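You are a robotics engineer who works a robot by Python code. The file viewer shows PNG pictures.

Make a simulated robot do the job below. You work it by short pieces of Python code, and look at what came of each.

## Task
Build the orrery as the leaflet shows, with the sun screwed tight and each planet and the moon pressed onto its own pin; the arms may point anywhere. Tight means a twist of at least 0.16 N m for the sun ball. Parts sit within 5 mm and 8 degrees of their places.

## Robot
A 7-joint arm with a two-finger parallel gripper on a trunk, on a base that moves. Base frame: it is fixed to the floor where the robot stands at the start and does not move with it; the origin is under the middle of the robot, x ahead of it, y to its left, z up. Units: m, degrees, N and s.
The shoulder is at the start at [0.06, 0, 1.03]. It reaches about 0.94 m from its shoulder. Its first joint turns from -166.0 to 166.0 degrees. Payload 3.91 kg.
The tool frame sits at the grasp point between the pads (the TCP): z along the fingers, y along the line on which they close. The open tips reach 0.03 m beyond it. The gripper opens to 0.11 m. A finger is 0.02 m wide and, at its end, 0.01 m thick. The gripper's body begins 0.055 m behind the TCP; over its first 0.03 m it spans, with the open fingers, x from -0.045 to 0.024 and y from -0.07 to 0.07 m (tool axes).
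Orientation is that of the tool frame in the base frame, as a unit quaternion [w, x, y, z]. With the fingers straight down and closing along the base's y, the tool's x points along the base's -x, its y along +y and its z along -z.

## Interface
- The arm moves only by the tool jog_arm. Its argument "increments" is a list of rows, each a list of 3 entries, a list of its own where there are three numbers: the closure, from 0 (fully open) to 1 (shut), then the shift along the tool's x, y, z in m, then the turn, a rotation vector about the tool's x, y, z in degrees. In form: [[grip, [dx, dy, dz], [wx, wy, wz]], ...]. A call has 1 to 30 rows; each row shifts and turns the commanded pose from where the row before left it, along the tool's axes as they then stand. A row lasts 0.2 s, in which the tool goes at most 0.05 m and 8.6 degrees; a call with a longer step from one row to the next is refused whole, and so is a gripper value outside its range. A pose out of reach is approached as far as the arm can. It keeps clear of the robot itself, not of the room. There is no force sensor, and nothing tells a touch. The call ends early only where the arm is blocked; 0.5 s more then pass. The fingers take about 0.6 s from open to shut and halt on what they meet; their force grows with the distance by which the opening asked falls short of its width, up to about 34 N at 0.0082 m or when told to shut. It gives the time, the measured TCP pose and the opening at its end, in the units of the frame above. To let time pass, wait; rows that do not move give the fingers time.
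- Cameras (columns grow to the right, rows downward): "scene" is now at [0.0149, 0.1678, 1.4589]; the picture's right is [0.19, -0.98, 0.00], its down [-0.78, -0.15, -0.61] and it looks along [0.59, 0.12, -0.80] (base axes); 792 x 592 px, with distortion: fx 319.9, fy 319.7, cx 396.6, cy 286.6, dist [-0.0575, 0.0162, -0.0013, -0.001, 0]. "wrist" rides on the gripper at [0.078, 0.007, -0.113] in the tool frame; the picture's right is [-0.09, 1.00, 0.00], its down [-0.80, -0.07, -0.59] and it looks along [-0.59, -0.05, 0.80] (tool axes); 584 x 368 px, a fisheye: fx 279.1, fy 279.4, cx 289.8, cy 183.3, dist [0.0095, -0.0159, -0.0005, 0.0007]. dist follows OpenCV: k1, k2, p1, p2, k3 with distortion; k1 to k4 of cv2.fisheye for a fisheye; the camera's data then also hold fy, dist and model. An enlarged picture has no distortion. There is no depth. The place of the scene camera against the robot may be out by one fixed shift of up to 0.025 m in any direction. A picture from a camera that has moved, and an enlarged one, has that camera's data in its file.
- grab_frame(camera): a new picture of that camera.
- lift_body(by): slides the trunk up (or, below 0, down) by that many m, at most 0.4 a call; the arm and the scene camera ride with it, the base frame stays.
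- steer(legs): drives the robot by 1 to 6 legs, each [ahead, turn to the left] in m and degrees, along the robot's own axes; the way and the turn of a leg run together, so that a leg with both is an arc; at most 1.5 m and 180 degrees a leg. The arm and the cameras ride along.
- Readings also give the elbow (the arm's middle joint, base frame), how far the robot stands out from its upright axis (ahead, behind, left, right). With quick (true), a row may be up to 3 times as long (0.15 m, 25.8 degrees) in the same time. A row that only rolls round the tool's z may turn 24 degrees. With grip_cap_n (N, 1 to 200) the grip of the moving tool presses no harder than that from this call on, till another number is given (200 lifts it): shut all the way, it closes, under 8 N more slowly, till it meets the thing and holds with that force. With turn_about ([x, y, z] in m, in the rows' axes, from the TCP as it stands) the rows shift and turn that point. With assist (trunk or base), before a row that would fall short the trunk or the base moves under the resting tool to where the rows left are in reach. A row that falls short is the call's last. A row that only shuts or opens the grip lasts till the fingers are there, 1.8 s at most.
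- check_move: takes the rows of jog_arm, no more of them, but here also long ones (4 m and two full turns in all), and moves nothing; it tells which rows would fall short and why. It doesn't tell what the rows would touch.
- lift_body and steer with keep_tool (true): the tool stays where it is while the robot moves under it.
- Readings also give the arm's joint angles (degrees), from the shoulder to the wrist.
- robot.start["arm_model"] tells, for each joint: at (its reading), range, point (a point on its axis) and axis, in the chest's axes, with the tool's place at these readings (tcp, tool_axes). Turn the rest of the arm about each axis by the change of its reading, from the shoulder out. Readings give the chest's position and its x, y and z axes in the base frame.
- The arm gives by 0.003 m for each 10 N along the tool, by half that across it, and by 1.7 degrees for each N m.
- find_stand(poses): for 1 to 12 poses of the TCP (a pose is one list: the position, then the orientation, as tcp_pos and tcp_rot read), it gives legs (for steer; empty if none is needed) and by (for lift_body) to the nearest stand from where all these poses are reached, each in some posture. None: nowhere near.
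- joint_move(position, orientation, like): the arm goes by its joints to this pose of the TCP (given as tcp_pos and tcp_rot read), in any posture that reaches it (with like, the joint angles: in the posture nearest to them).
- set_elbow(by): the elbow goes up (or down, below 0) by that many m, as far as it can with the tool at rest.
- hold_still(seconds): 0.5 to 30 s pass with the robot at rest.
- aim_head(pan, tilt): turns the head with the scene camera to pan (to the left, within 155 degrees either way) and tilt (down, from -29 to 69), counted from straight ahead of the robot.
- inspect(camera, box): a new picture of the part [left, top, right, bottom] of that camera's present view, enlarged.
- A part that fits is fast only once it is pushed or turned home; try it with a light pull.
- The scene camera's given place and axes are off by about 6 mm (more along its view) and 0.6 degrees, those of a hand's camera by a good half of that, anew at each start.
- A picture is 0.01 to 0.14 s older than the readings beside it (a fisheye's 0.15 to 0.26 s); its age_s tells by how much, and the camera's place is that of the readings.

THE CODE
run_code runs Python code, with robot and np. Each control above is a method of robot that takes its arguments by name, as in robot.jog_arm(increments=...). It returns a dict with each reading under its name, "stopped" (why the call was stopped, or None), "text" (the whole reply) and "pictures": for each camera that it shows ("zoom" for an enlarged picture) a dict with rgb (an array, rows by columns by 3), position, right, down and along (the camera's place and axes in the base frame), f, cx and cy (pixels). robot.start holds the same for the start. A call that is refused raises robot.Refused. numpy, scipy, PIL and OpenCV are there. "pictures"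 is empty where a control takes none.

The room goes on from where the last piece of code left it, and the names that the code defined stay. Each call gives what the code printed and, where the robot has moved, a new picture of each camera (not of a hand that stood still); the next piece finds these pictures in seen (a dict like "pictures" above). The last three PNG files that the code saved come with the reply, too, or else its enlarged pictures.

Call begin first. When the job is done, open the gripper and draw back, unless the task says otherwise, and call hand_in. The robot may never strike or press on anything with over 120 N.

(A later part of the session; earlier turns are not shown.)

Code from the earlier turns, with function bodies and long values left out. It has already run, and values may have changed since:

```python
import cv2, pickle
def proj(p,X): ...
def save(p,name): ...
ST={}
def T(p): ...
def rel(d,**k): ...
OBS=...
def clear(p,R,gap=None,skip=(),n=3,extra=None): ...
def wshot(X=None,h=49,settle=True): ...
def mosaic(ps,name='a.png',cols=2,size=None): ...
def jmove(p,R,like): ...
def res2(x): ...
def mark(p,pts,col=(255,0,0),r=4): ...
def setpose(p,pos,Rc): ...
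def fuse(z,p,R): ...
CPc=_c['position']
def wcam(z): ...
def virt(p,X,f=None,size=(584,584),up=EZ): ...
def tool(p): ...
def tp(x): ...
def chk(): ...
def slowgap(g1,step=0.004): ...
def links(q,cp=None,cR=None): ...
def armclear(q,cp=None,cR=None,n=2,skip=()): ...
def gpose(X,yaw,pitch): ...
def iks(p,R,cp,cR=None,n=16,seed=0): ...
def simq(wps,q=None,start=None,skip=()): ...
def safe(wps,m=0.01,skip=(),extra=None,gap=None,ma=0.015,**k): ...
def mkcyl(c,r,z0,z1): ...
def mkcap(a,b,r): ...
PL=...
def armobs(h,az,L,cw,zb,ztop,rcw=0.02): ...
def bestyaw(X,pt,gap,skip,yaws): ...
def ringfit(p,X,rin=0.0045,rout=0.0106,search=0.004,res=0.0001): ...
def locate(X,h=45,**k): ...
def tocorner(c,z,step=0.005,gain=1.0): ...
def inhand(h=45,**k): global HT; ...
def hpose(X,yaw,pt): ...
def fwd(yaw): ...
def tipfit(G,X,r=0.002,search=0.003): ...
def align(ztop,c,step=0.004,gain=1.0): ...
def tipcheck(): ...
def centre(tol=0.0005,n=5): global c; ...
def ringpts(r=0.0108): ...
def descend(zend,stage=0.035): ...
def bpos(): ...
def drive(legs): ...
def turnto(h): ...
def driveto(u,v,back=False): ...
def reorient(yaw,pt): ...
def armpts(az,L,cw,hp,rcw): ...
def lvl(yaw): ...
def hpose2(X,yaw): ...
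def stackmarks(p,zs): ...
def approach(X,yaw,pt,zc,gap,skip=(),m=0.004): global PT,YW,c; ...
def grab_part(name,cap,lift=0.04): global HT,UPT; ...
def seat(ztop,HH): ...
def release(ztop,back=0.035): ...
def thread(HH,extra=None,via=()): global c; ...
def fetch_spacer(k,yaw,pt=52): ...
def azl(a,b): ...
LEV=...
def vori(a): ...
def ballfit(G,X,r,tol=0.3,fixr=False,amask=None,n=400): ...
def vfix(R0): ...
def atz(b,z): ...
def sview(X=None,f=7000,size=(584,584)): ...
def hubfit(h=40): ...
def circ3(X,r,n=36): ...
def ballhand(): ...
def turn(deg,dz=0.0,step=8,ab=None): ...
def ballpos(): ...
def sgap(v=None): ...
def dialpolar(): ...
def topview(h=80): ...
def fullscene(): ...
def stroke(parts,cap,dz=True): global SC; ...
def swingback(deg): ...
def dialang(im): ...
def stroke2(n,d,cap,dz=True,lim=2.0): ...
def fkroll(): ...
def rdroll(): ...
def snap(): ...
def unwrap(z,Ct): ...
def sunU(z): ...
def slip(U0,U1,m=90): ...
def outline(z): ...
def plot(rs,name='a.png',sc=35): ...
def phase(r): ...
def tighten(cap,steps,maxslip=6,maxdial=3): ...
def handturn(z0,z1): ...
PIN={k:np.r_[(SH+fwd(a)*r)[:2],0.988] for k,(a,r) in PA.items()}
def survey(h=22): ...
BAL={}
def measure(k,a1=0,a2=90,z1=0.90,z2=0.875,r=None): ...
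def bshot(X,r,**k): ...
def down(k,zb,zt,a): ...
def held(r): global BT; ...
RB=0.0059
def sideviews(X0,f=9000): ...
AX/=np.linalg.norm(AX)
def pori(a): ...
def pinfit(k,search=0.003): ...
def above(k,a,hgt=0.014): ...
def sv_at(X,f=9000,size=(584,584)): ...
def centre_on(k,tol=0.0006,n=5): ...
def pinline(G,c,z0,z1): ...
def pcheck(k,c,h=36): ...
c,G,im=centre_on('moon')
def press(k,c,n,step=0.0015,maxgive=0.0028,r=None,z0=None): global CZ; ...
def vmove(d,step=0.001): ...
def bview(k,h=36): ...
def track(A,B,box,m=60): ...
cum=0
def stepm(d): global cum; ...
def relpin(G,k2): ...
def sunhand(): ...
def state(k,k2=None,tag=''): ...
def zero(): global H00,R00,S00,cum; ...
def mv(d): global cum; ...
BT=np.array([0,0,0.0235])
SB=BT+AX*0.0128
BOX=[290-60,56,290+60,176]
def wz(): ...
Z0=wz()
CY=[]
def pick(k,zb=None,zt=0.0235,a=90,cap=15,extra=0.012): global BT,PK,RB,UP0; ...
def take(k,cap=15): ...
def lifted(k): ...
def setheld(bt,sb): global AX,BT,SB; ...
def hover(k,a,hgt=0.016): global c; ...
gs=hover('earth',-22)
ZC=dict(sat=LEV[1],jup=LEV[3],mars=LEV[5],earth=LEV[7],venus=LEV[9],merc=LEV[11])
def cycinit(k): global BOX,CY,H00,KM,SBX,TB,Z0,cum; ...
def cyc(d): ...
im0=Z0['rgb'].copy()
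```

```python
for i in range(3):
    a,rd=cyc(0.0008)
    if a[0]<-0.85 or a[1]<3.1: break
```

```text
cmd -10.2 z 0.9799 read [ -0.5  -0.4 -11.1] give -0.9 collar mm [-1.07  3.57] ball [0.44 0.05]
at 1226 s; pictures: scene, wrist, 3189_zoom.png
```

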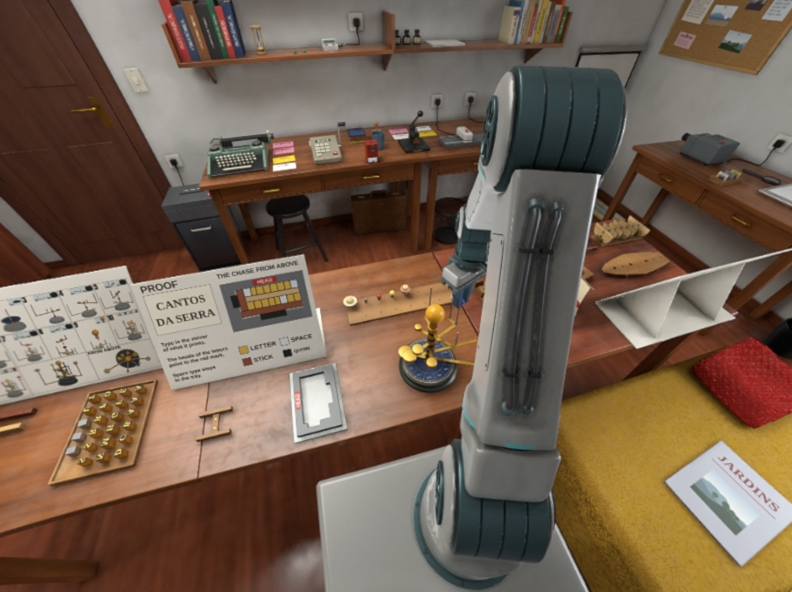

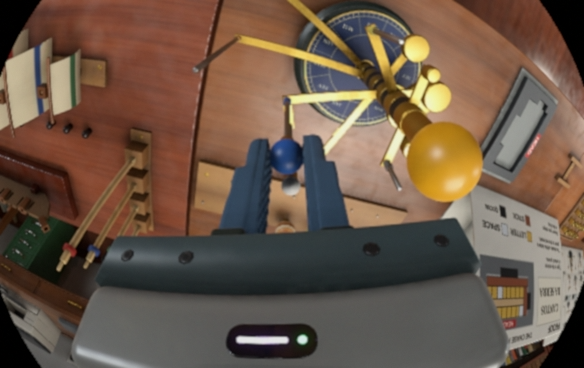

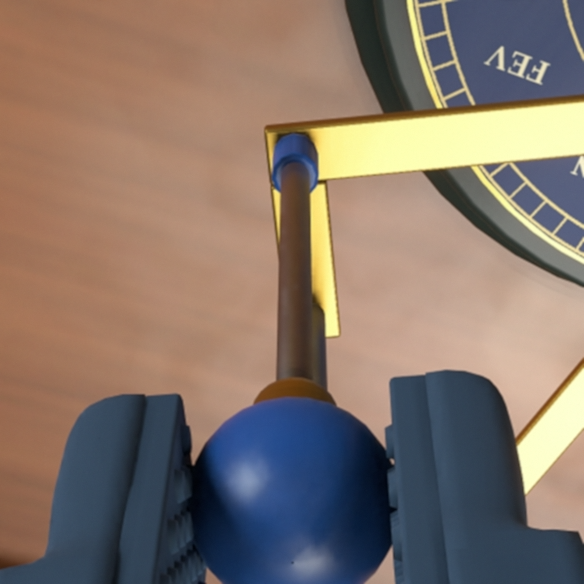

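```python
def letgo(k,back=-0.0025):
    cyc(back); slowgap(2*RB+0.009,0.003); a,rd=cyc(0.0); Zr=CY[-1][2]; b,G=bshot(tp(BT),RB); X=T(b['X']); print(k,'rests at',X); PLACED[k]=b['X']
    OBS[k]=(lambda X,r:(lambda Q:np.linalg.norm(Q-X,axis=1)-r))(X,max(RB,PL[k][3]))
    rel([0,0,0.05],step=0.008); wshot(); return [Zr,sv_at(PIN[k],5000)]
PLACED={}
g1=letgo('earth')
ims=pick('venus'); mosaic(g1+[ims[2]],cols=3,size=(500,500))
```

```text
cmd -12.7 z 0.9785 read [  0.6  -1.1 -12.4] give 0.3 collar mm [-0.15  3.14] ball [0.45 0.04]
gap 0.0288
cmd -12.7 z 0.9789 read [  0.1  -1.1 -12.1] give 0.6 collar mm [-0.89  3.99] ball [-0.85 -0.48]
earth rests at [0.1572 0.1056 0.9965]
at [0.1573 0.1065 1.0697] err mm [1.1 1.4 1.6] deg 0.00 q [ 20.1  21.6  -1.  114.1   0.5  44.  -43.9] gap 0.0288
gap 0.0311
clear [(0.0504, 'fing', 'earth'), (0.0522, 'fing', 'sun')] (0.212, 'fore', 'sun')
at [0.1569 0.1073 1.0982] err mm [-0.4  0.6 -1.8] deg 0.00 q [ 20.1  18.8  -1.  112.6   0.4  48.3 -43.8] gap 0.0311
   arm [(0.227, 'fore', 'sun')]
clear [(0.0522, 'fing', 'jup'), (0.058, 'fing', 'sun')] (0.147, 'fore', 'aMars')
at [0.3883 0.2173 0.9101] err mm [ 1.1 -1.5  0.5] deg 0.18 q [ 2.9 62.3 -2.3 66.3  2.7 51.6 -6.1] gap 0.0311
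   arm [(0.148, 'fore', 'aMars')]
clear [(0.0349, 'fing', 'venus'), (0.0361, 'fing', 'jup')] (0.135, 'fore', 'aMars')
at [0.3982 0.218  0.8793] err mm [ 0.7 -0.8 -0.3] deg 0.33 q [ -6.1  68.4 -20.4  62.4  24.   53.2  73.1] gap 0.0311
   arm [(0.134, 'fore', 'aMars')]
venus [0.3975 0.2192 0.8071] [0.46, 0.46] [0.0094 0.0094] 180 180
clear [(0.0217, 'fing', 'jup'), (0.0233, 'fing', 'board')] (0.113, 'fore', 'aMars')
at [0.3979 0.2187 0.8428] err mm [ 0.1  0.2 -1. ] deg 0.00 q [ -5.5  72.3 -19.7  60.2  24.4  51.3  73. ] gap 0.0311
   arm [(0.114, 'fore', 'aMars')]
clear [(0.0095, 'fing', 'board'), (0.0187, 'fing', 'table')] (0.106, 'fore', 'aMars')
at [0.3968 0.2195 0.8288] err mm [-0.6  0.3 -1.2] deg 0.00 q [ -5.4  73.7 -19.4  59.5  24.6  50.5  73. ] gap 0.0311
   arm [(0.107, 'fore', 'aMars')]
in tool [ 0.2  -0.02 23.2 ] by size [-0.24 -0.07 23.93] tilt [ 0.15 -0.09]
at 1244 s; pictures: scene, wrist, a.png
```

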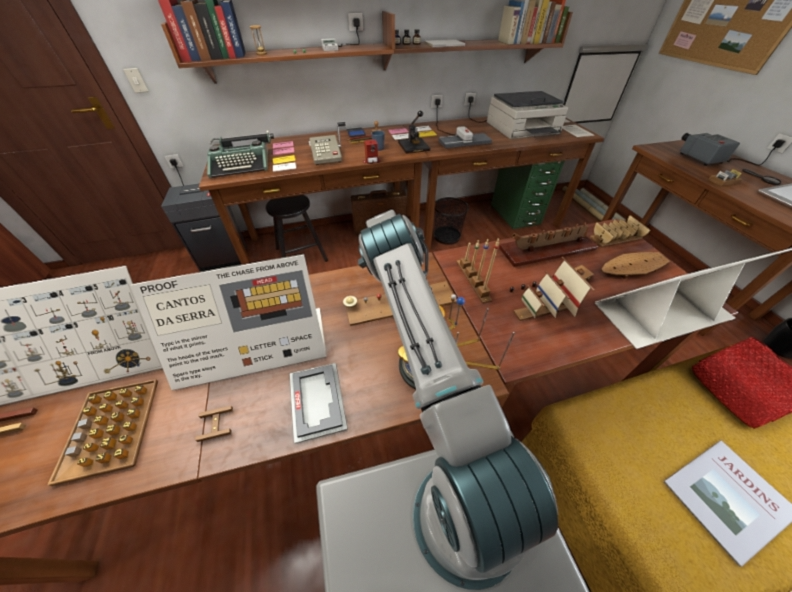

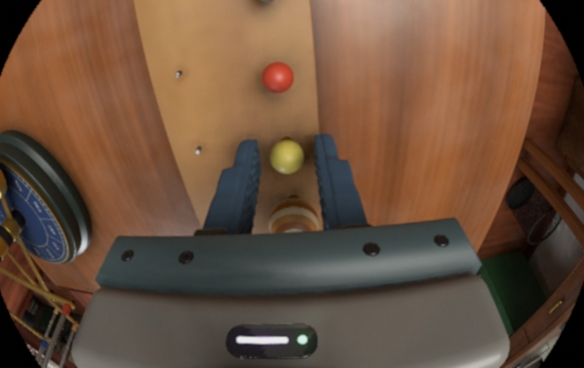

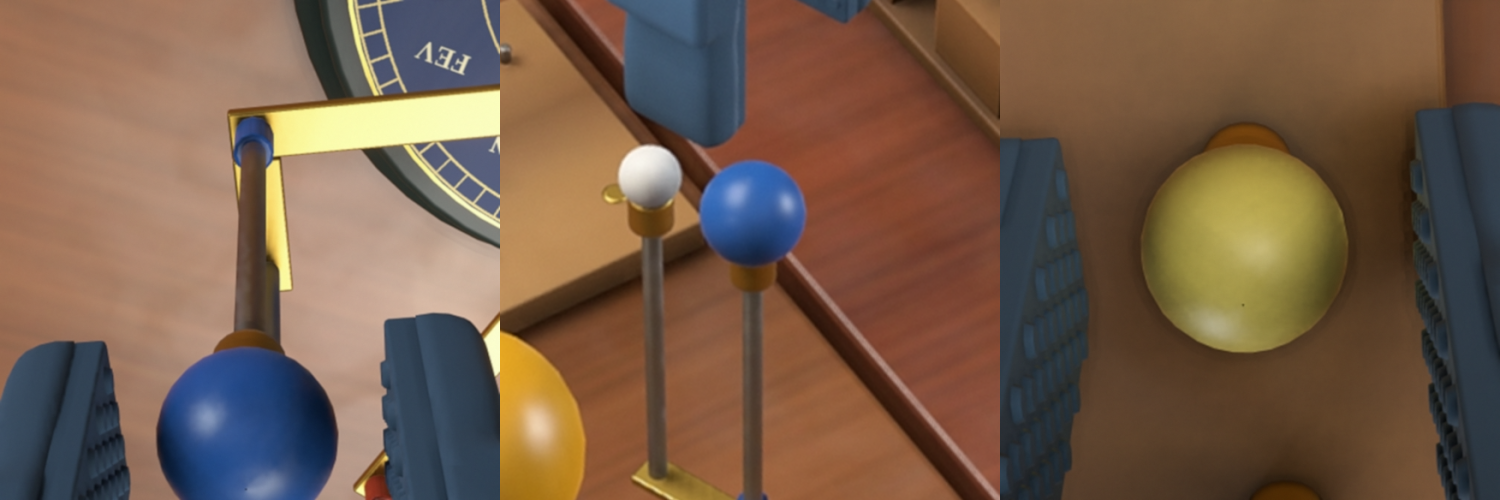

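```python
gs=take('venus'); sv=lifted('venus'); mosaic([ims[2],gs[1]]+sv)
```

```text
gap 0.0229
gap 0.017
held [-0.38 -0.03 24.22] gap 0.017 138
at [0.3967 0.2183 0.8423] err mm [-0.2 -0.8 -1.4] deg 0.00 q [ -5.5  72.3 -19.6  60.5  24.4  51.1  73. ] gap 0.017
at [0.3967 0.2181 0.8835] err mm [ 0.  -0.2  1.2] deg 0.00 q [ -6.1  68.  -20.2  62.5  23.6  53.4  73.1] gap 0.017
held [-0.73 -0.1  24.79] gap 0.017 136
clear [(0.0457, 'fing', 'jup'), (0.0634, 'fing', 'mars')] (0.146, 'fore', 'aMars')
at [0.2698 0.2424 1.2001] err mm [-0.8  2.2  0.1] deg 0.40 q [-17.4  25.9 -27.6  86.5  12.   70.4  77.8] gap 0.017
   arm [(0.322, 'upper', 'sun')]
jm at [0.0802 0.391  1.4488] [-25.4  -1.4  -5.1  78.5  -0.4 103.  109.7] elbow [-0.2331  0.2781  1.5416]
at [0.08   0.3893 1.4503] err mm [ 0.3 -1.5  1.5] deg 0.35 q [-25.4  -1.5  -5.5  78.6   0.2 102.8  19.7] gap 0.017
at 1258 s; pictures: scene, wrist, a.png
```

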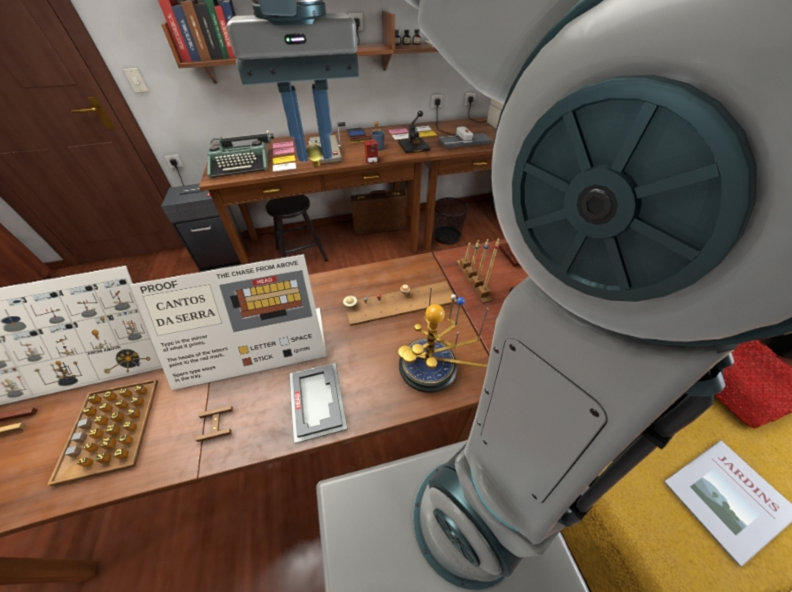

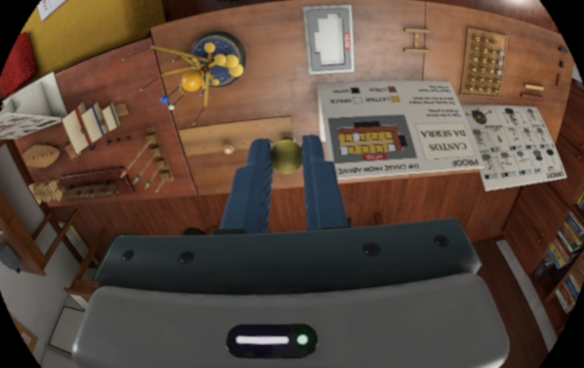

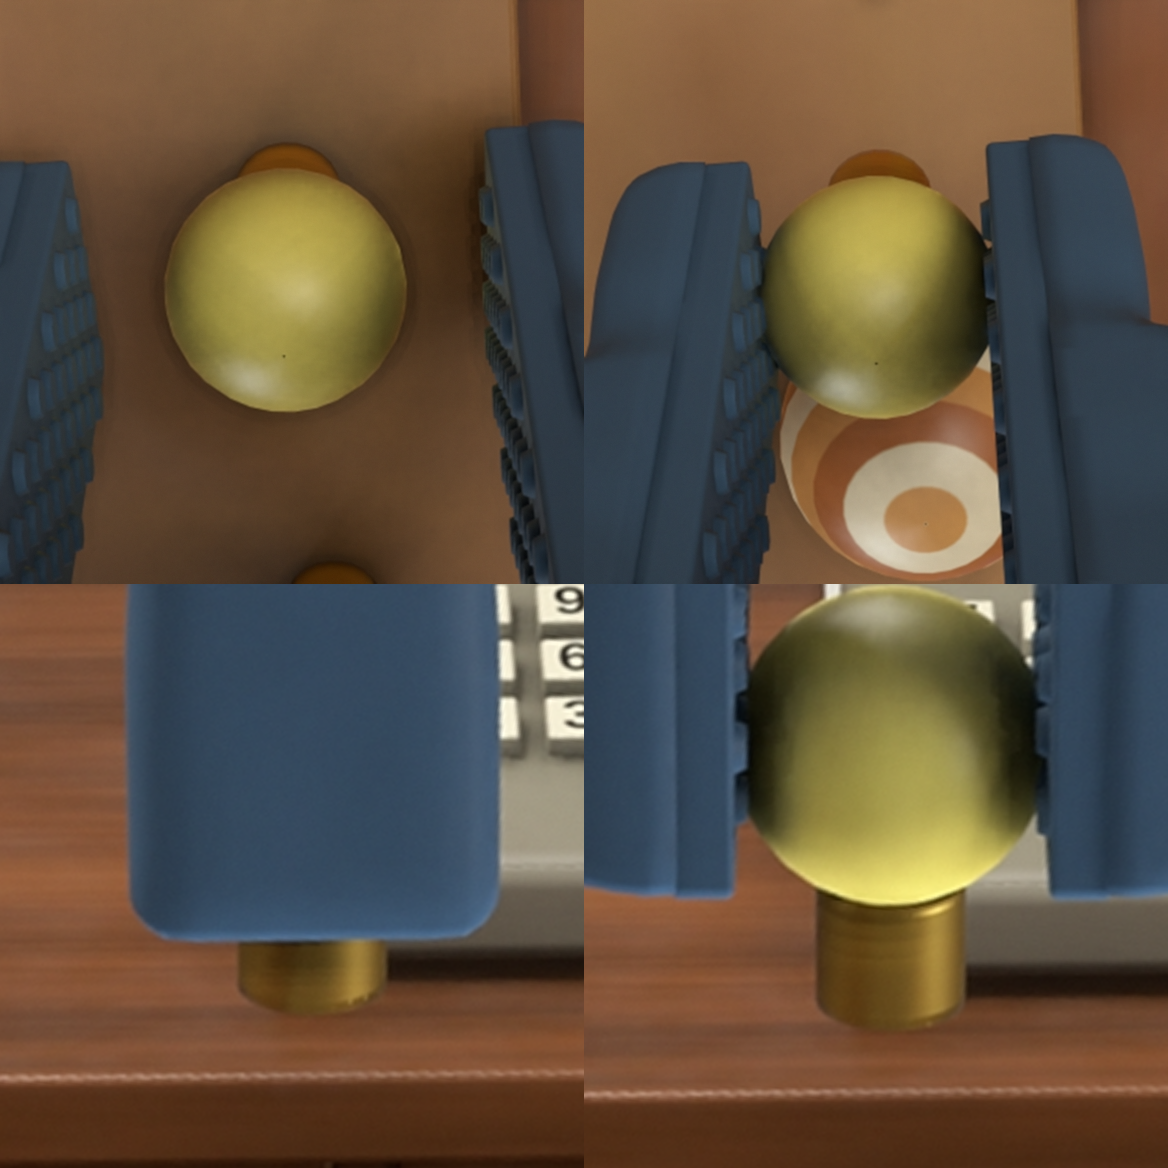

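```python
setheld([0.05,0,23.3],[0.05,0.0,40.1]); RB=0.00935
gs=hover('venus',46); mosaic(gs+[sv_at(c,7000)],size=(520,520))
```

```text
jm at [0.0779 0.1444 1.1695] [ -4.    1.6 -24.4 122.4   0.8  56.3  25. ] elbow [-0.2143  0.2572  1.538 ]
clear [(0.0219, 'fing', 'sun'), (0.0269, 'fing', 'aVenus')] (0.167, 'fore', 'sun')
at [0.0743 0.1438 1.0467] err mm [-1.8 -0.8  1.6] deg 0.37 q [ -0.2  15.1 -22.4 131.7  10.   34.8  15.5] gap 0.017
   arm [(0.169, 'fore', 'sun')]
pin [0.0759 0.1451 0.989 ] [1.06 1.06] socket [0.0737 0.1445 1.0069] off mm [  2.2806   0.5533 -17.9302]
pin [0.0764 0.1457 0.989 ] [1.05 1.05] socket [0.0742 0.1449 1.0064] off mm [  2.1386   0.8085 -17.3831]
at [0.0754 0.1461 1.0461] err mm [-1.2  0.6  0. ] deg 0.00 q [ -0.3  15.1 -22.4 131.5  10.   34.9  15.7] gap 0.017
pin [0.0758 0.1456 0.989 ] [1.05 1.05] socket [0.0749 0.1457 1.0065] off mm [  0.9261  -0.0539 -17.5172]
at [0.0755 0.144  1.0463] err mm [ 0.3 -1.9  0.2] deg 0.00 q [ -0.3  15.2 -22.3 131.4  10.   35.   15.7] gap 0.017
pin [0.0757 0.145  0.989 ] [1.03 1.04] socket [0.0756 0.1449 1.0067] off mm [  0.1274   0.0892 -17.7104]
at [0.0764 0.1448 1.0296] err mm [ 0.7  1.  -0.5] deg 0.00 q [  0.8  17.6 -21.3 132.   11.8  32.2  14. ] gap 0.017
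socket [0.0757 0.1445 0.9893] pin sideways -0.49 mm (width 3.9) fore/aft by reading -0.34 gap 0.017
at 1267 s; pictures: scene, wrist, a.png
```

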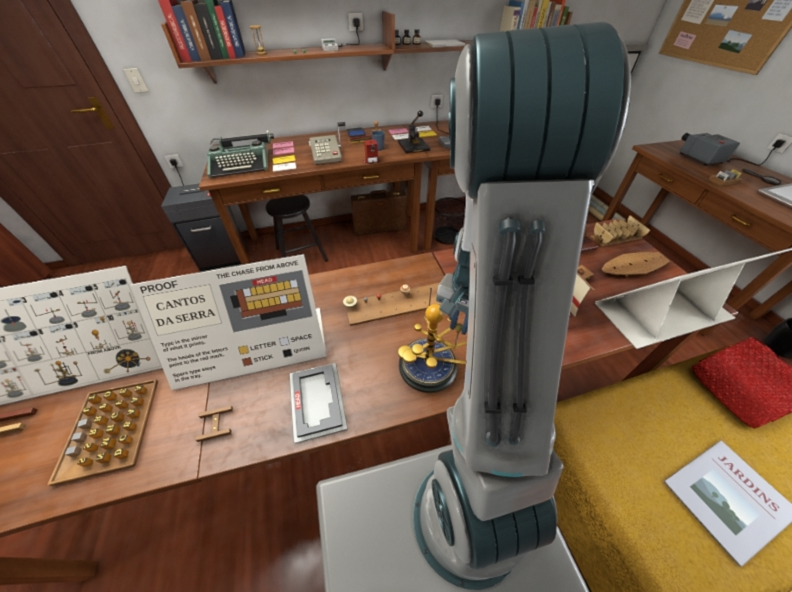

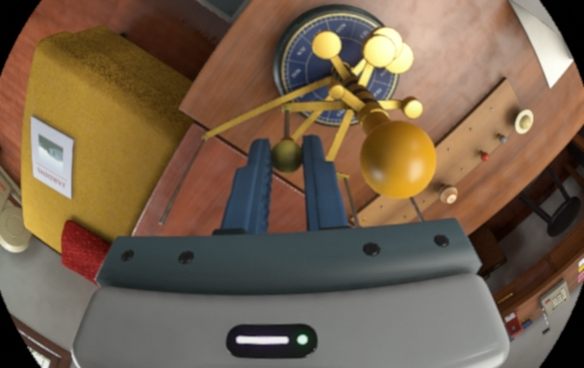

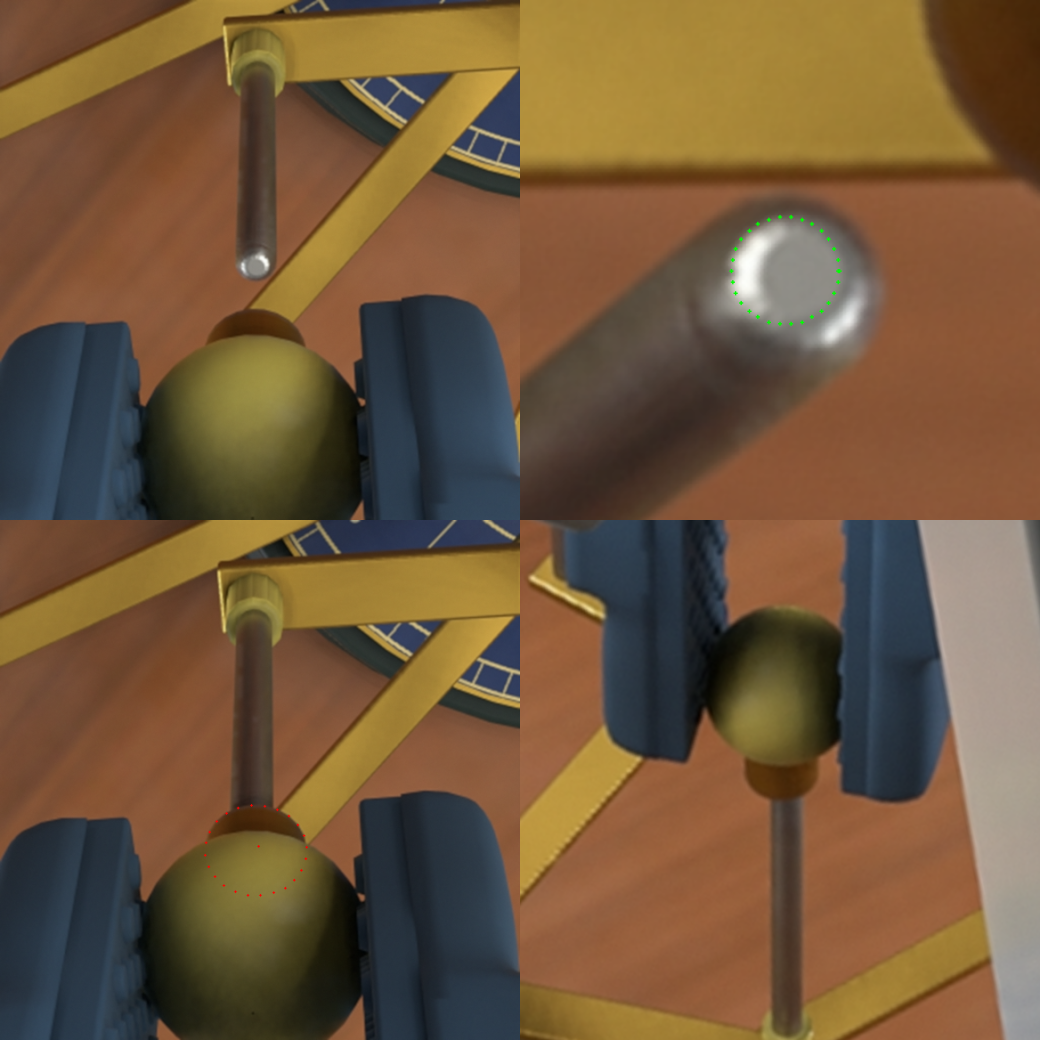

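```python
e,G1=pcheck('venus',c); rel(e*0.8); e,G1=pcheck('venus',c)
def insert(k,zend=0.9745,maxgive=2.8):
    cycinit(k); z0=H00[2]; tg=list(np.arange(z0-0.003,0.9805,-0.003)); last=tg[-1]; n=int(np.ceil((last-zend)/0.0015)); tg+=list(np.linspace(last,zend,n+1)[1:])
    for z in tg:
        a,rd=cyc(z-z0-cum/1000)
        if rd[2]-cum>maxgive or (z>0.982 and (rd[2]-cum>1.9 or abs(a[0])>1.6)): print('stop'); break
    im0=Z0['rgb'].copy(); cv2.rectangle(im0,TB[:2],TB[2:],(0,255,0),1); return [im0,CY[-1][2]]
mosaic(insert('venus'))
```

```text
socket [0.0759 0.1445 0.9893] pin sideways -0.58 mm (width 3.8) fore/aft by reading -0.42 gap 0.017
at [0.0763 0.1448 1.0299] err mm [0.2 0.4 0. ] deg 0.00 q [  0.8  17.5 -21.3 132.   11.8  32.2  14. ] gap 0.017
socket [0.0758 0.1445 0.9893] pin sideways -0.55 mm (width 3.8) fore/aft by reading -0.38 gap 0.017
mm per px at collar 0.109 start [0.0758 0.1445 0.9893]
cmd  -3.0 z 0.9869 read [-0.5 -0.3 -2.4] give 0.6 collar mm [1.31 1.15] ball [0.68 0.08]
cmd  -6.0 z 0.9838 read [-0.4  0.2 -5.5] give 0.5 collar mm [0.79 1.74] ball [0.7  0.08]
cmd  -7.5 z 0.9827 read [ 1.5 -0.3 -6.6] give 0.9 collar mm [0.28 1.7 ] ball [0.71 0.08]
cmd  -8.9 z 0.9810 read [ 0.8 -0.6 -8.3] give 0.7 collar mm [0.49 2.69] ball [0.72 0.08]
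cmd -10.4 z 0.9805 read [ 0.7 -0.4 -8.8] give 1.6 collar mm [0.43 3.15] ball [0.69 0.11]
cmd -11.9 z 0.9787 read [ -0.2   0.1 -10.6] give 1.2 collar mm [0.3  3.52] ball [0.7  0.08]
cmd -13.3 z 0.9772 read [ -0.3  -1.3 -12.1] give 1.2 collar mm [1.21 3.32] ball [0.24 0.01]
cmd -14.8 z 0.9766 read [ -1.   -1.3 -12.7] give 2.1 collar mm [1.73 3.55] ball [0.65 0.06]
at 1279 s; pictures: scene, wrist, a.png
```

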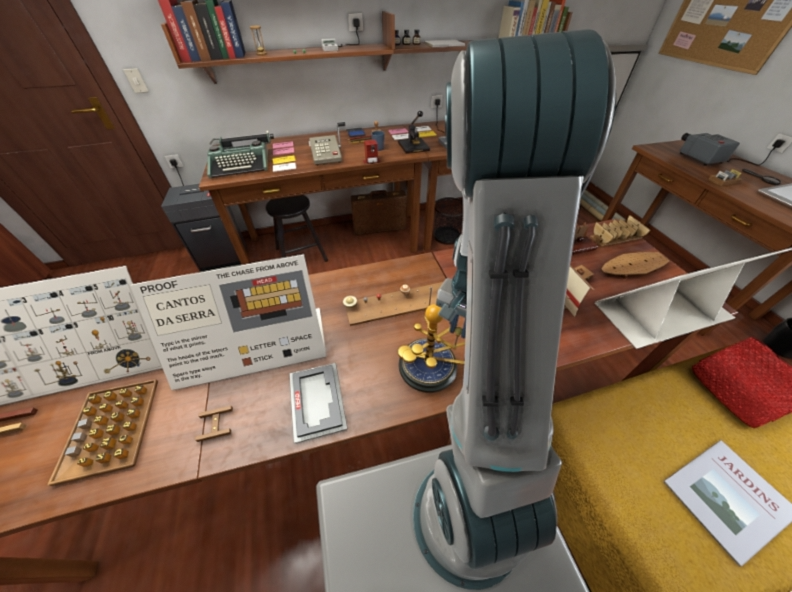

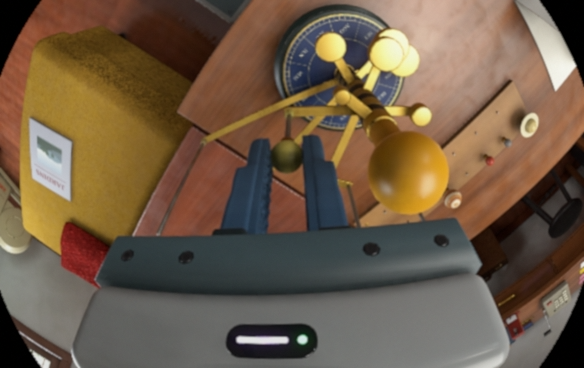

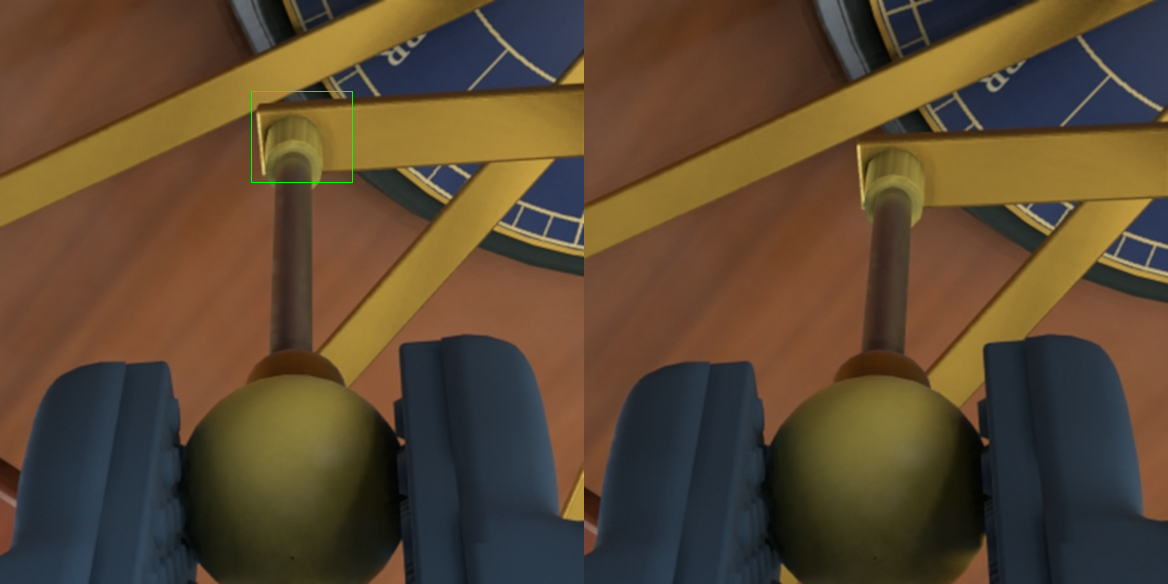

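```python
def pulltest(x0,c0,ymin,dx=0.6,lim=3.0):
    cyc((c0-cum)/1000/2); cyc((c0-cum)/1000)
    while cum<c0+lim-0.1:
        a,rd=cyc(0.0008)
        if a[0]<x0-dx or a[1]<ymin: break
cyc(-0.001); pulltest(0.35,-11.5,2.8); save(CY[-1][2],'a.png')
```

```text
cmd -15.8 z 0.9769 read [ -1.2  -1.2 -12.4] give 3.4 collar mm [2.19 3.53] ball [0.66 0.01]
cmd -13.6 z 0.9774 read [ -1.2  -0.9 -11.9] give 1.7 collar mm [1.7  3.49] ball [0.12 0.  ]
cmd -11.5 z 0.9785 read [  0.5  -0.9 -10.7] give 0.8 collar mm [1.33 3.07] ball [0.64 0.06]
cmd -10.7 z 0.9794 read [-0.1 -0.3 -9.9] give 0.8 collar mm [0.52 3.29] ball [0.62 0.05]
cmd  -9.9 z 0.9797 read [ 0.1 -0.1 -9.6] give 0.3 collar mm [0.24 3.25] ball [0.66 0.07]
cmd  -9.1 z 0.9812 read [ 0.9 -0.2 -8.1] give 1.0 collar mm [-0.22  3.21] ball [0.71 0.09]
cmd  -8.3 z 0.9812 read [ 0.9 -0.2 -8.1] give 0.2 collar mm [-0.23  3.19] ball [0.71 0.08]
at 1287 s; pictures: scene, wrist, a.png
```

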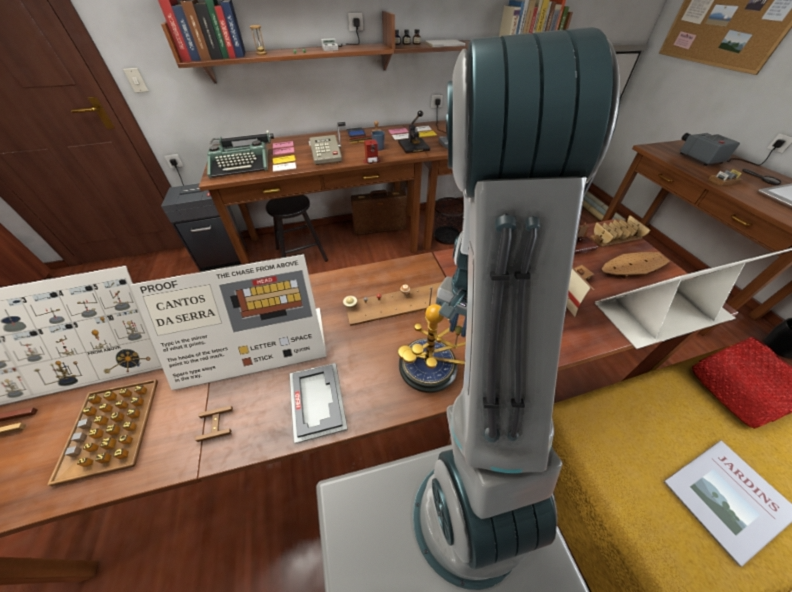

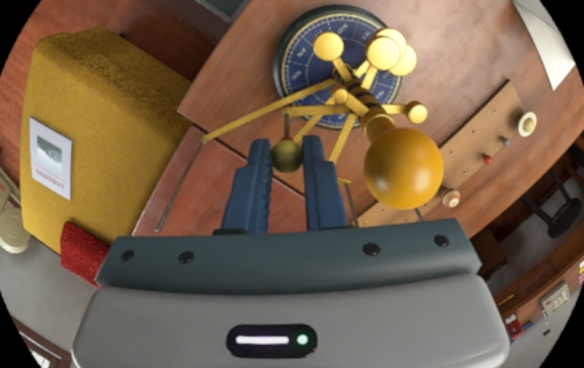

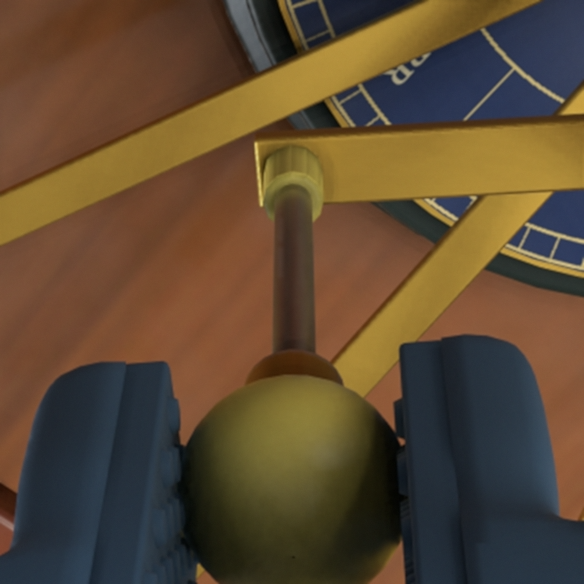

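```python
g1=letgo('venus',-0.0035)
ims=pick('merc'); mosaic(g1+[ims[2]],cols=3,size=(500,500))
```

```text
cmd -11.8 z 0.9792 read [  0.5   0.3 -10.1] give 1.7 collar mm [0.38 3.04] ball [0.69 0.12]
gap 0.0274
cmd -11.8 z 0.9786 read [  0.4   0.5 -10.7] give 1.1 collar mm [0.11 3.46] ball [-0.21 -0.14]
venus rests at [0.0764 0.1446 0.9952]
at [0.0756 0.1439 1.0675] err mm [-0.4 -0.8 -0.9] deg 0.00 q [ -1.   12.3 -23.  130.4   7.8  38.5  17.5] gap 0.0274
gap 0.0262
clear [(0.0352, 'fing', 'sun'), (0.0502, 'fing', 'venus')] (0.205, 'fore', 'sun')
at [0.0757 0.1436 1.1015] err mm [ 0.4 -0.2  1.5] deg 0.11 q [ -2.2   8.2 -23.7 128.3   4.8  44.2  20.4] gap 0.0262
   arm [(0.222, 'fore', 'sun')]
clear [(0.0344, 'fing', 'sun'), (0.051, 'fing', 'sat')] (0.098, 'fore', 'proof')
at [0.3859 0.3098 0.9054] err mm [-1.9  0.3 -1.6] deg 0.40 q [-6.8 62.3 -5.2 67.2  5.8 50.8  0.5] gap 0.0262
   arm [(0.096, 'fore', 'proof')]
clear [(0.0244, 'fing', 'sat'), (0.0358, 'cam', 'proof')] (0.088, 'fore', 'proof')
at [0.4007 0.3076 0.8757] err mm [ 3.2 -0.6 -1.3] deg 0.38 q [-15.5  69.8 -24.   61.5  28.1  54.   78.6] gap 0.0262
   arm [(0.087, 'fore', 'proof')]
merc [0.3967 0.3088 0.8043] [0.67, 0.67] [0.0069 0.0069] 176 171
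clear [(0.0129, 'fing', 'sat'), (0.0208, 'fing', 'board')] (0.081, 'fore', 'proof')
at [0.3959 0.3094 0.8406] err mm [-1.3  1.  -0.7] deg 0.16 q [-15.3  72.8 -23.2  61.2  28.7  51.2  78.6] gap 0.0262
   arm [(0.079, 'fore', 'proof')]
clear [(0.0069, 'fing', 'board'), (0.0113, 'fing', 'sat')] (0.078, 'fore', 'proof')
at [0.3955 0.3088 0.8286] err mm [-0.6 -1.   1.2] deg 0.00 q [-15.   74.2 -22.9  60.3  28.9  50.5  78.7] gap 0.0262
   arm [(0.078, 'fore', 'proof')]
in tool [ 0.05  0.16 24.61] by size [-0.19  0.14 25.01] tilt [-0.11 -0.05]
at 1305 s; pictures: scene, wrist, a.png
```

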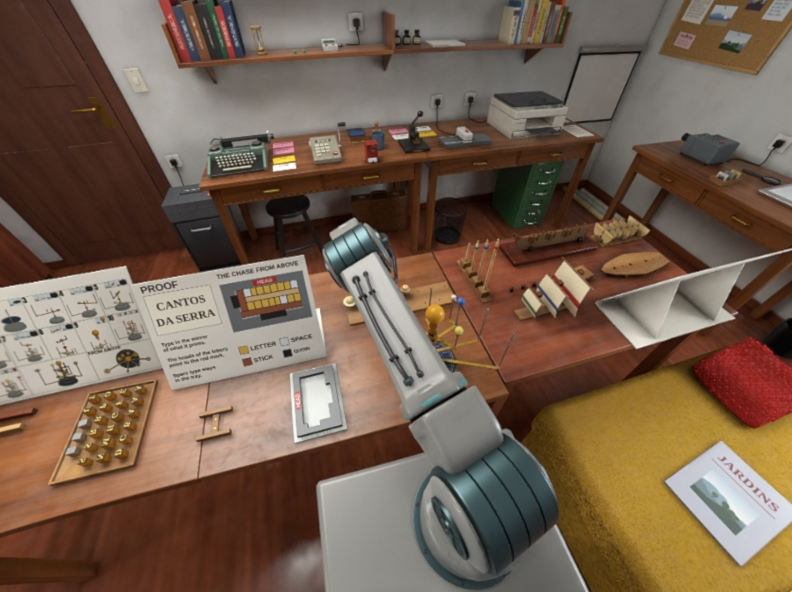

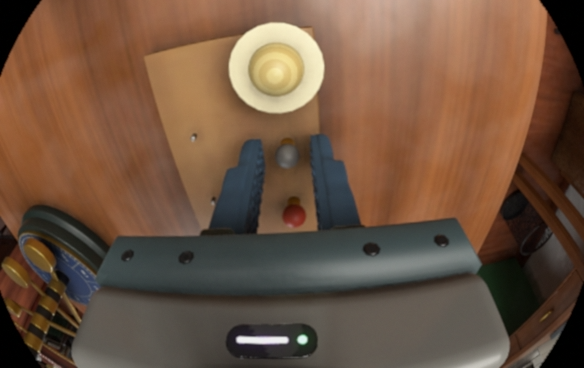

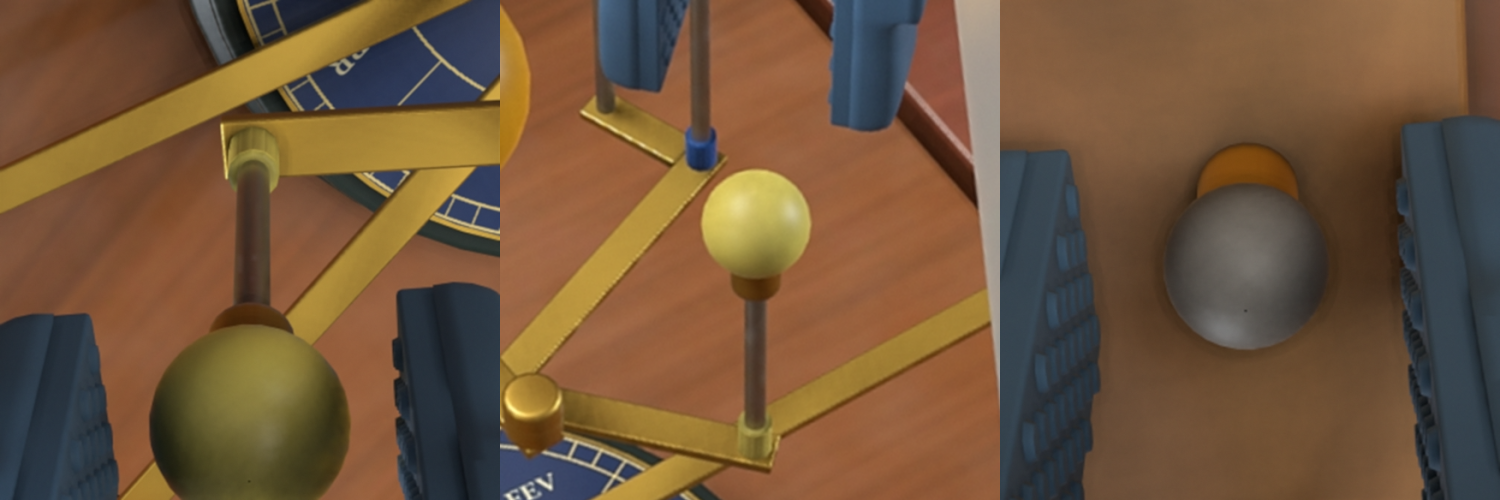

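```python
vmove(-0.0012); wshot(); b,G=bshot(BAL['merc'][0],RB); BT=ST['fR'].T@(b['X']-ST['fp']); print(BT*1000)
gs=take('merc'); sv=lifted('merc'); mosaic([G,gs[1]]+sv)
```

```text
[-0.2978  0.0636 23.9455]
gap 0.0182
gap 0.0123
held [ 0.15  0.02 22.61] gap 0.0123 110
at [0.3965 0.3089 0.8394] err mm [ 0.1 -0.7  2.1] deg 0.28 q [-14.9  72.9 -22.8  61.   28.9  51.   78.3] gap 0.0123
at [0.3961 0.3091 0.8797] err mm [-0.4  0.1  0.3] deg 0.00 q [-15.5  68.5 -23.5  63.4  28.1  53.1  78.4] gap 0.0123
held [-0.25 -0.05 23.3 ] gap 0.0123 126
clear [(0.0373, 'fing', 'sat'), (0.0379, 'cam', 'proof')] (0.095, 'fore', 'proof')
at [0.2715 0.242  1.1992] err mm [ 0.9  2.3 -0.8] deg 0.26 q [-22.   27.4 -34.8  86.5  16.1  71.   74.6] gap 0.0123
   arm [(0.314, 'upper', 'venus')]
jm at [0.0804 0.391  1.4514] [-28.1  -1.5  -7.7  78.7  -0.4 102.9 109.8] elbow [-0.2367  0.2802  1.5403]
at [0.0801 0.391  1.4491] err mm [ 0.7  1.9 -1.8] deg 0.35 q [-28.   -1.4  -7.8  78.7   0.  102.8  19.9] gap 0.0123
at 1321 s; pictures: scene, wrist, a.png
```

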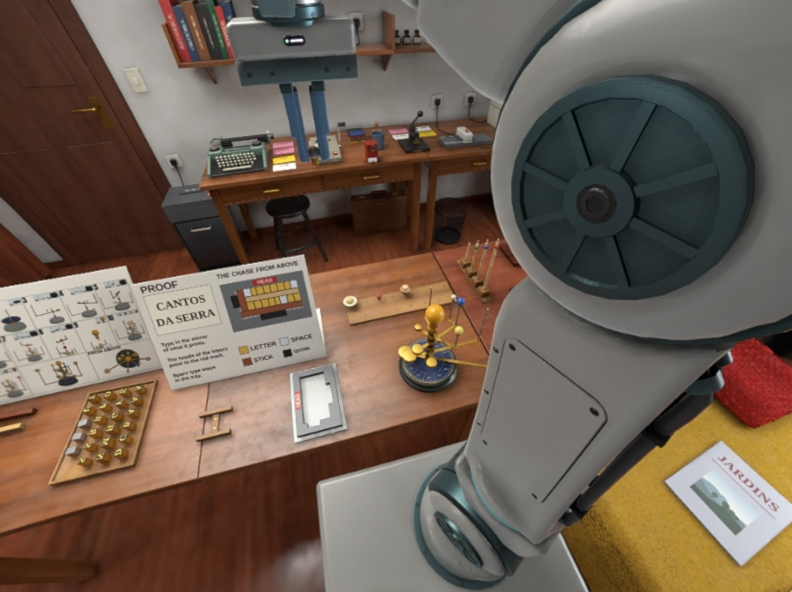

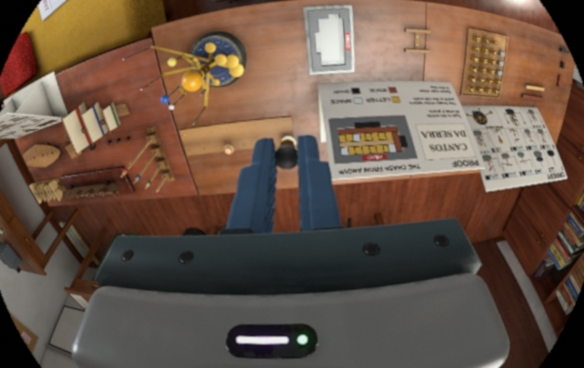

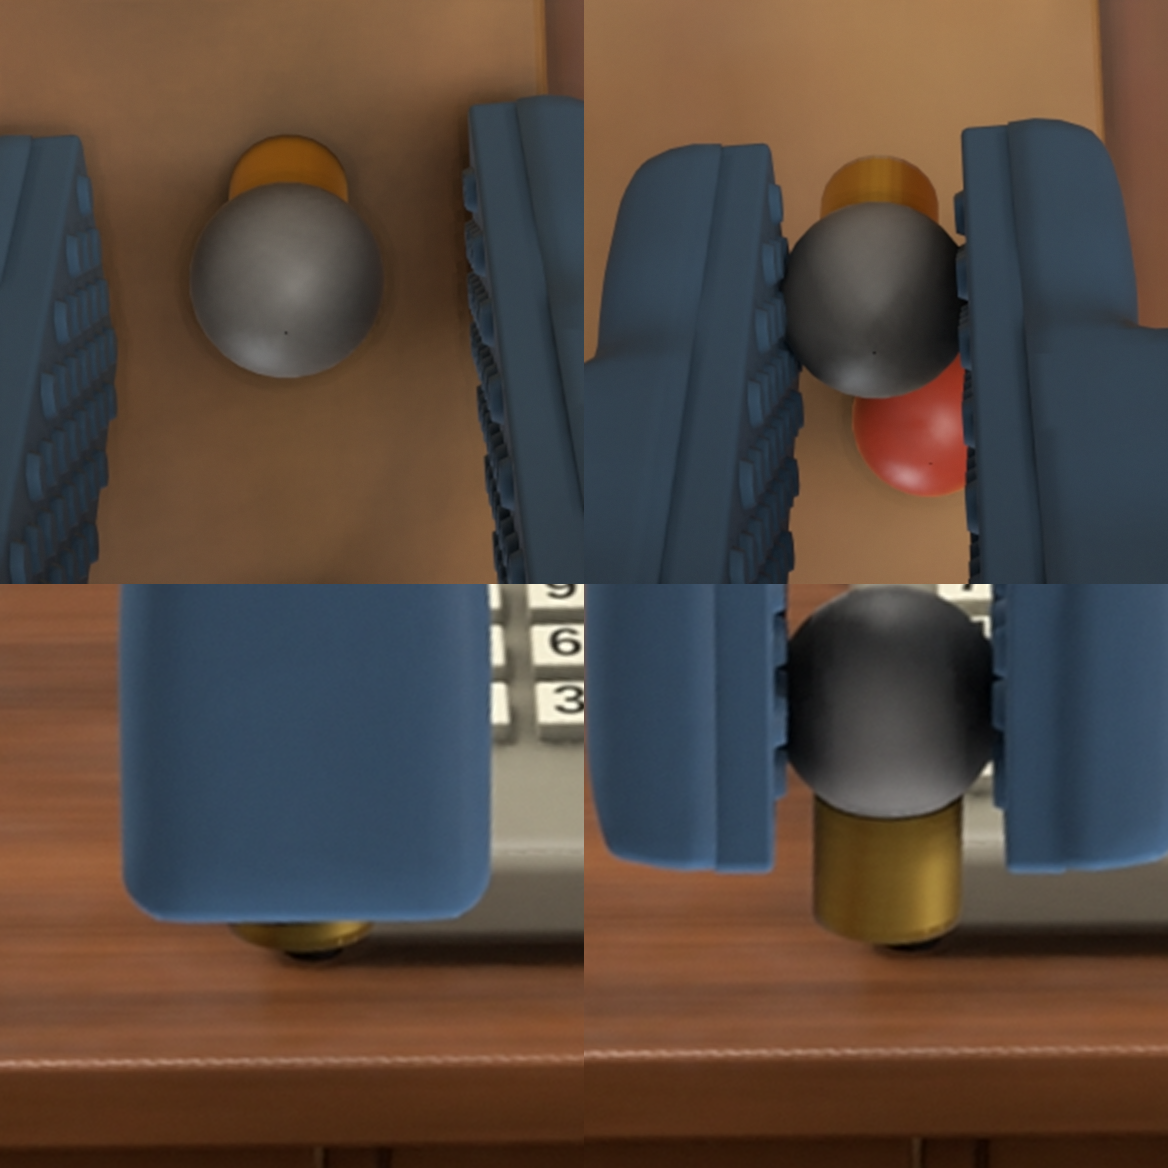

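```python
setheld([0.2,0,22.4],[0.25,0.18,36.2]); RB=0.0069
R=pori(170); print(clear(np.r_[PIN['merc'][:2],0.976]-R@SB,R,0.023,skip=('aMerc',),n=3))
gs=hover('merc',170); mosaic(gs+[sv_at(c,7000)],size=(520,520))
```

```text
[(0.0085, 'fing', 'sun'), (0.0263, 'fing', 'stack'), (0.0268, 'fing', 'shaft')]
jm at [0.1639 0.1881 1.1704] [  9.4  11.8  -1.5 109.5   1.1  59.2 158.2] elbow [-0.1504  0.2458  1.5258]
clear [(0.0079, 'fing', 'sun'), (0.0187, 'fing', 'aMerc')] (0.159, 'fore', 'sun')
Traceback (most recent call last):
  File "code189", line 3, in <module>
    gs=hover('merc',170); mosaic(gs+[sv_at(c,7000)],size=(520,520))
  File "code178", line 6, in hover
    c,G,im=above(k,a,hgt); PIN[k]=c; c,G,im=centre_on(k,0.0007,3); PIN[k]=c
           ~~~~~^^^^^^^^^
  File "code159", line 9, in above
    safe([(X+[0,0,hgt+0.03]-R@SB,R),(X+[0,0,hgt]-R@SB,R)],step=0.02,m=0.008)
    ~~~~^^^^^^^^^^^^^^^^^^^^^^^^^^^^^^^^^^^^^^^^^^^^^^^^^^^^^^^^^^^^^^^^^^^^
  File "code46", line 23, in safe
    if c[0][0]<m or w[0]<ma: raise RuntimeError('too close')
                             ^^^^^^^^^^^^^^^^^^^^^^^^^^^^^^^
RuntimeError: too close
at 1325 s; pictures: scene, wrist
```

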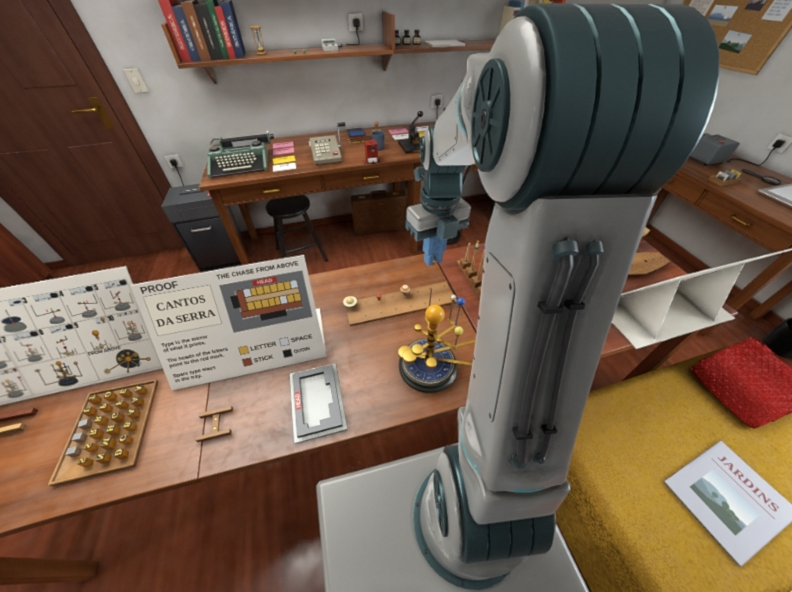

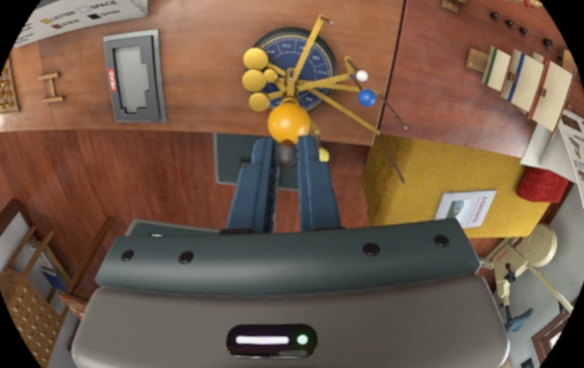

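```python
def above(k,a,hgt=0.014,jm=True):
    R=pori(a); X=PIN[k]
    if np.linalg.norm(ST['p']-np.r_[X[:2],1.17])>0.01: jmove(np.r_[X[:2],1.17],R,[15,10,0,115,0,55,a-15])
    safe([(X+[0,0,hgt+0.045]-R@SB,R)],step=0.02,m=0.006); safe([(X+[0,0,hgt]-R@SB,R)],step=0.008,m=0.006)
    return pinfit(k)
gs=hover('merc',170); mosaic(gs+[sv_at(c,7000)],size=(520,520))
```

```text
clear [(0.0308, 'fing', 'sun'), (0.0633, 'fing', 'aMerc')] (0.203, 'fore', 'sun')
at [0.1628 0.1884 1.0862] err mm [-0.3  0.6  0. ] deg 0.21 q [  9.   18.4  -2.1 115.9   1.8  46.3 157.3] gap 0.0123
   arm [(0.204, 'fore', 'sun')]
clear [(0.0079, 'fing', 'sun'), (0.0187, 'fing', 'aMerc')] (0.159, 'fore', 'sun')
at [0.1622 0.1865 1.0409] err mm [-0.3 -1.3 -0.3] deg 0.37 q [ 10.8  22.8  -0.1 118.4   1.   38.9 157.9] gap 0.0123
   arm [(0.159, 'fore', 'sun')]
pin [0.1654 0.1855 0.989 ] [0.84 0.84] socket [0.1622 0.1876 1.0053] off mm [  3.1899  -2.096  -16.2769]
pin [0.1649 0.1849 0.989 ] [1.02 1.02] socket [0.1623 0.1876 1.0053] off mm [  2.643   -2.6813 -16.3269]
at [0.1635 0.1855 1.0415] err mm [-0.7  0.5  0.6] deg 0.00 q [ 10.9  23.1  -0.1 118.    1.   39.  157.7] gap 0.0123
pin [0.1664 0.1852 0.989 ] [0.78 0.79] socket [0.1643 0.1863 1.0051] off mm [  2.1085  -1.1534 -16.0852]
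at [0.1664 0.1846 1.04  ] err mm [ 1.6  0.2 -1.6] deg 0.00 q [ 11.   23.3  -0.2 117.6   1.1  39.2 157.5] gap 0.0123
pin [0.1666 0.1841 0.989 ] [0.96 0.96] socket [0.1658 0.1843 1.0052] off mm [  0.8221  -0.1496 -16.2445]
at [0.1661 0.1847 1.04  ] err mm [-0.6 -0.1  0. ] deg 0.00 q [ 11.   23.3  -0.2 117.6   1.1  39.2 157.5] gap 0.0123
at [0.1675 0.1842 1.0259] err mm [ 1.1 -0.1  0.6] deg 0.00 q [ 10.8  25.1  -0.3 117.9   1.2  37.1 157.4] gap 0.0123
socket [0.1675 0.1841 0.9904] pin sideways 1.33 mm (width 4.2) fore/aft by reading 0.87 gap 0.0123
at [0.1683 0.1814 1.0265] err mm [ 1.1 -1.6  0.3] deg 0.00 q [ 11.   25.1  -0.3 117.9   1.2  37.1 157.3] gap 0.0123
socket [0.1678 0.1829 0.9902] pin sideways 0.23 mm (width 3.8) fore/aft by reading 1.09 gap 0.0123
at 1334 s; pictures: scene, wrist, a.png
```

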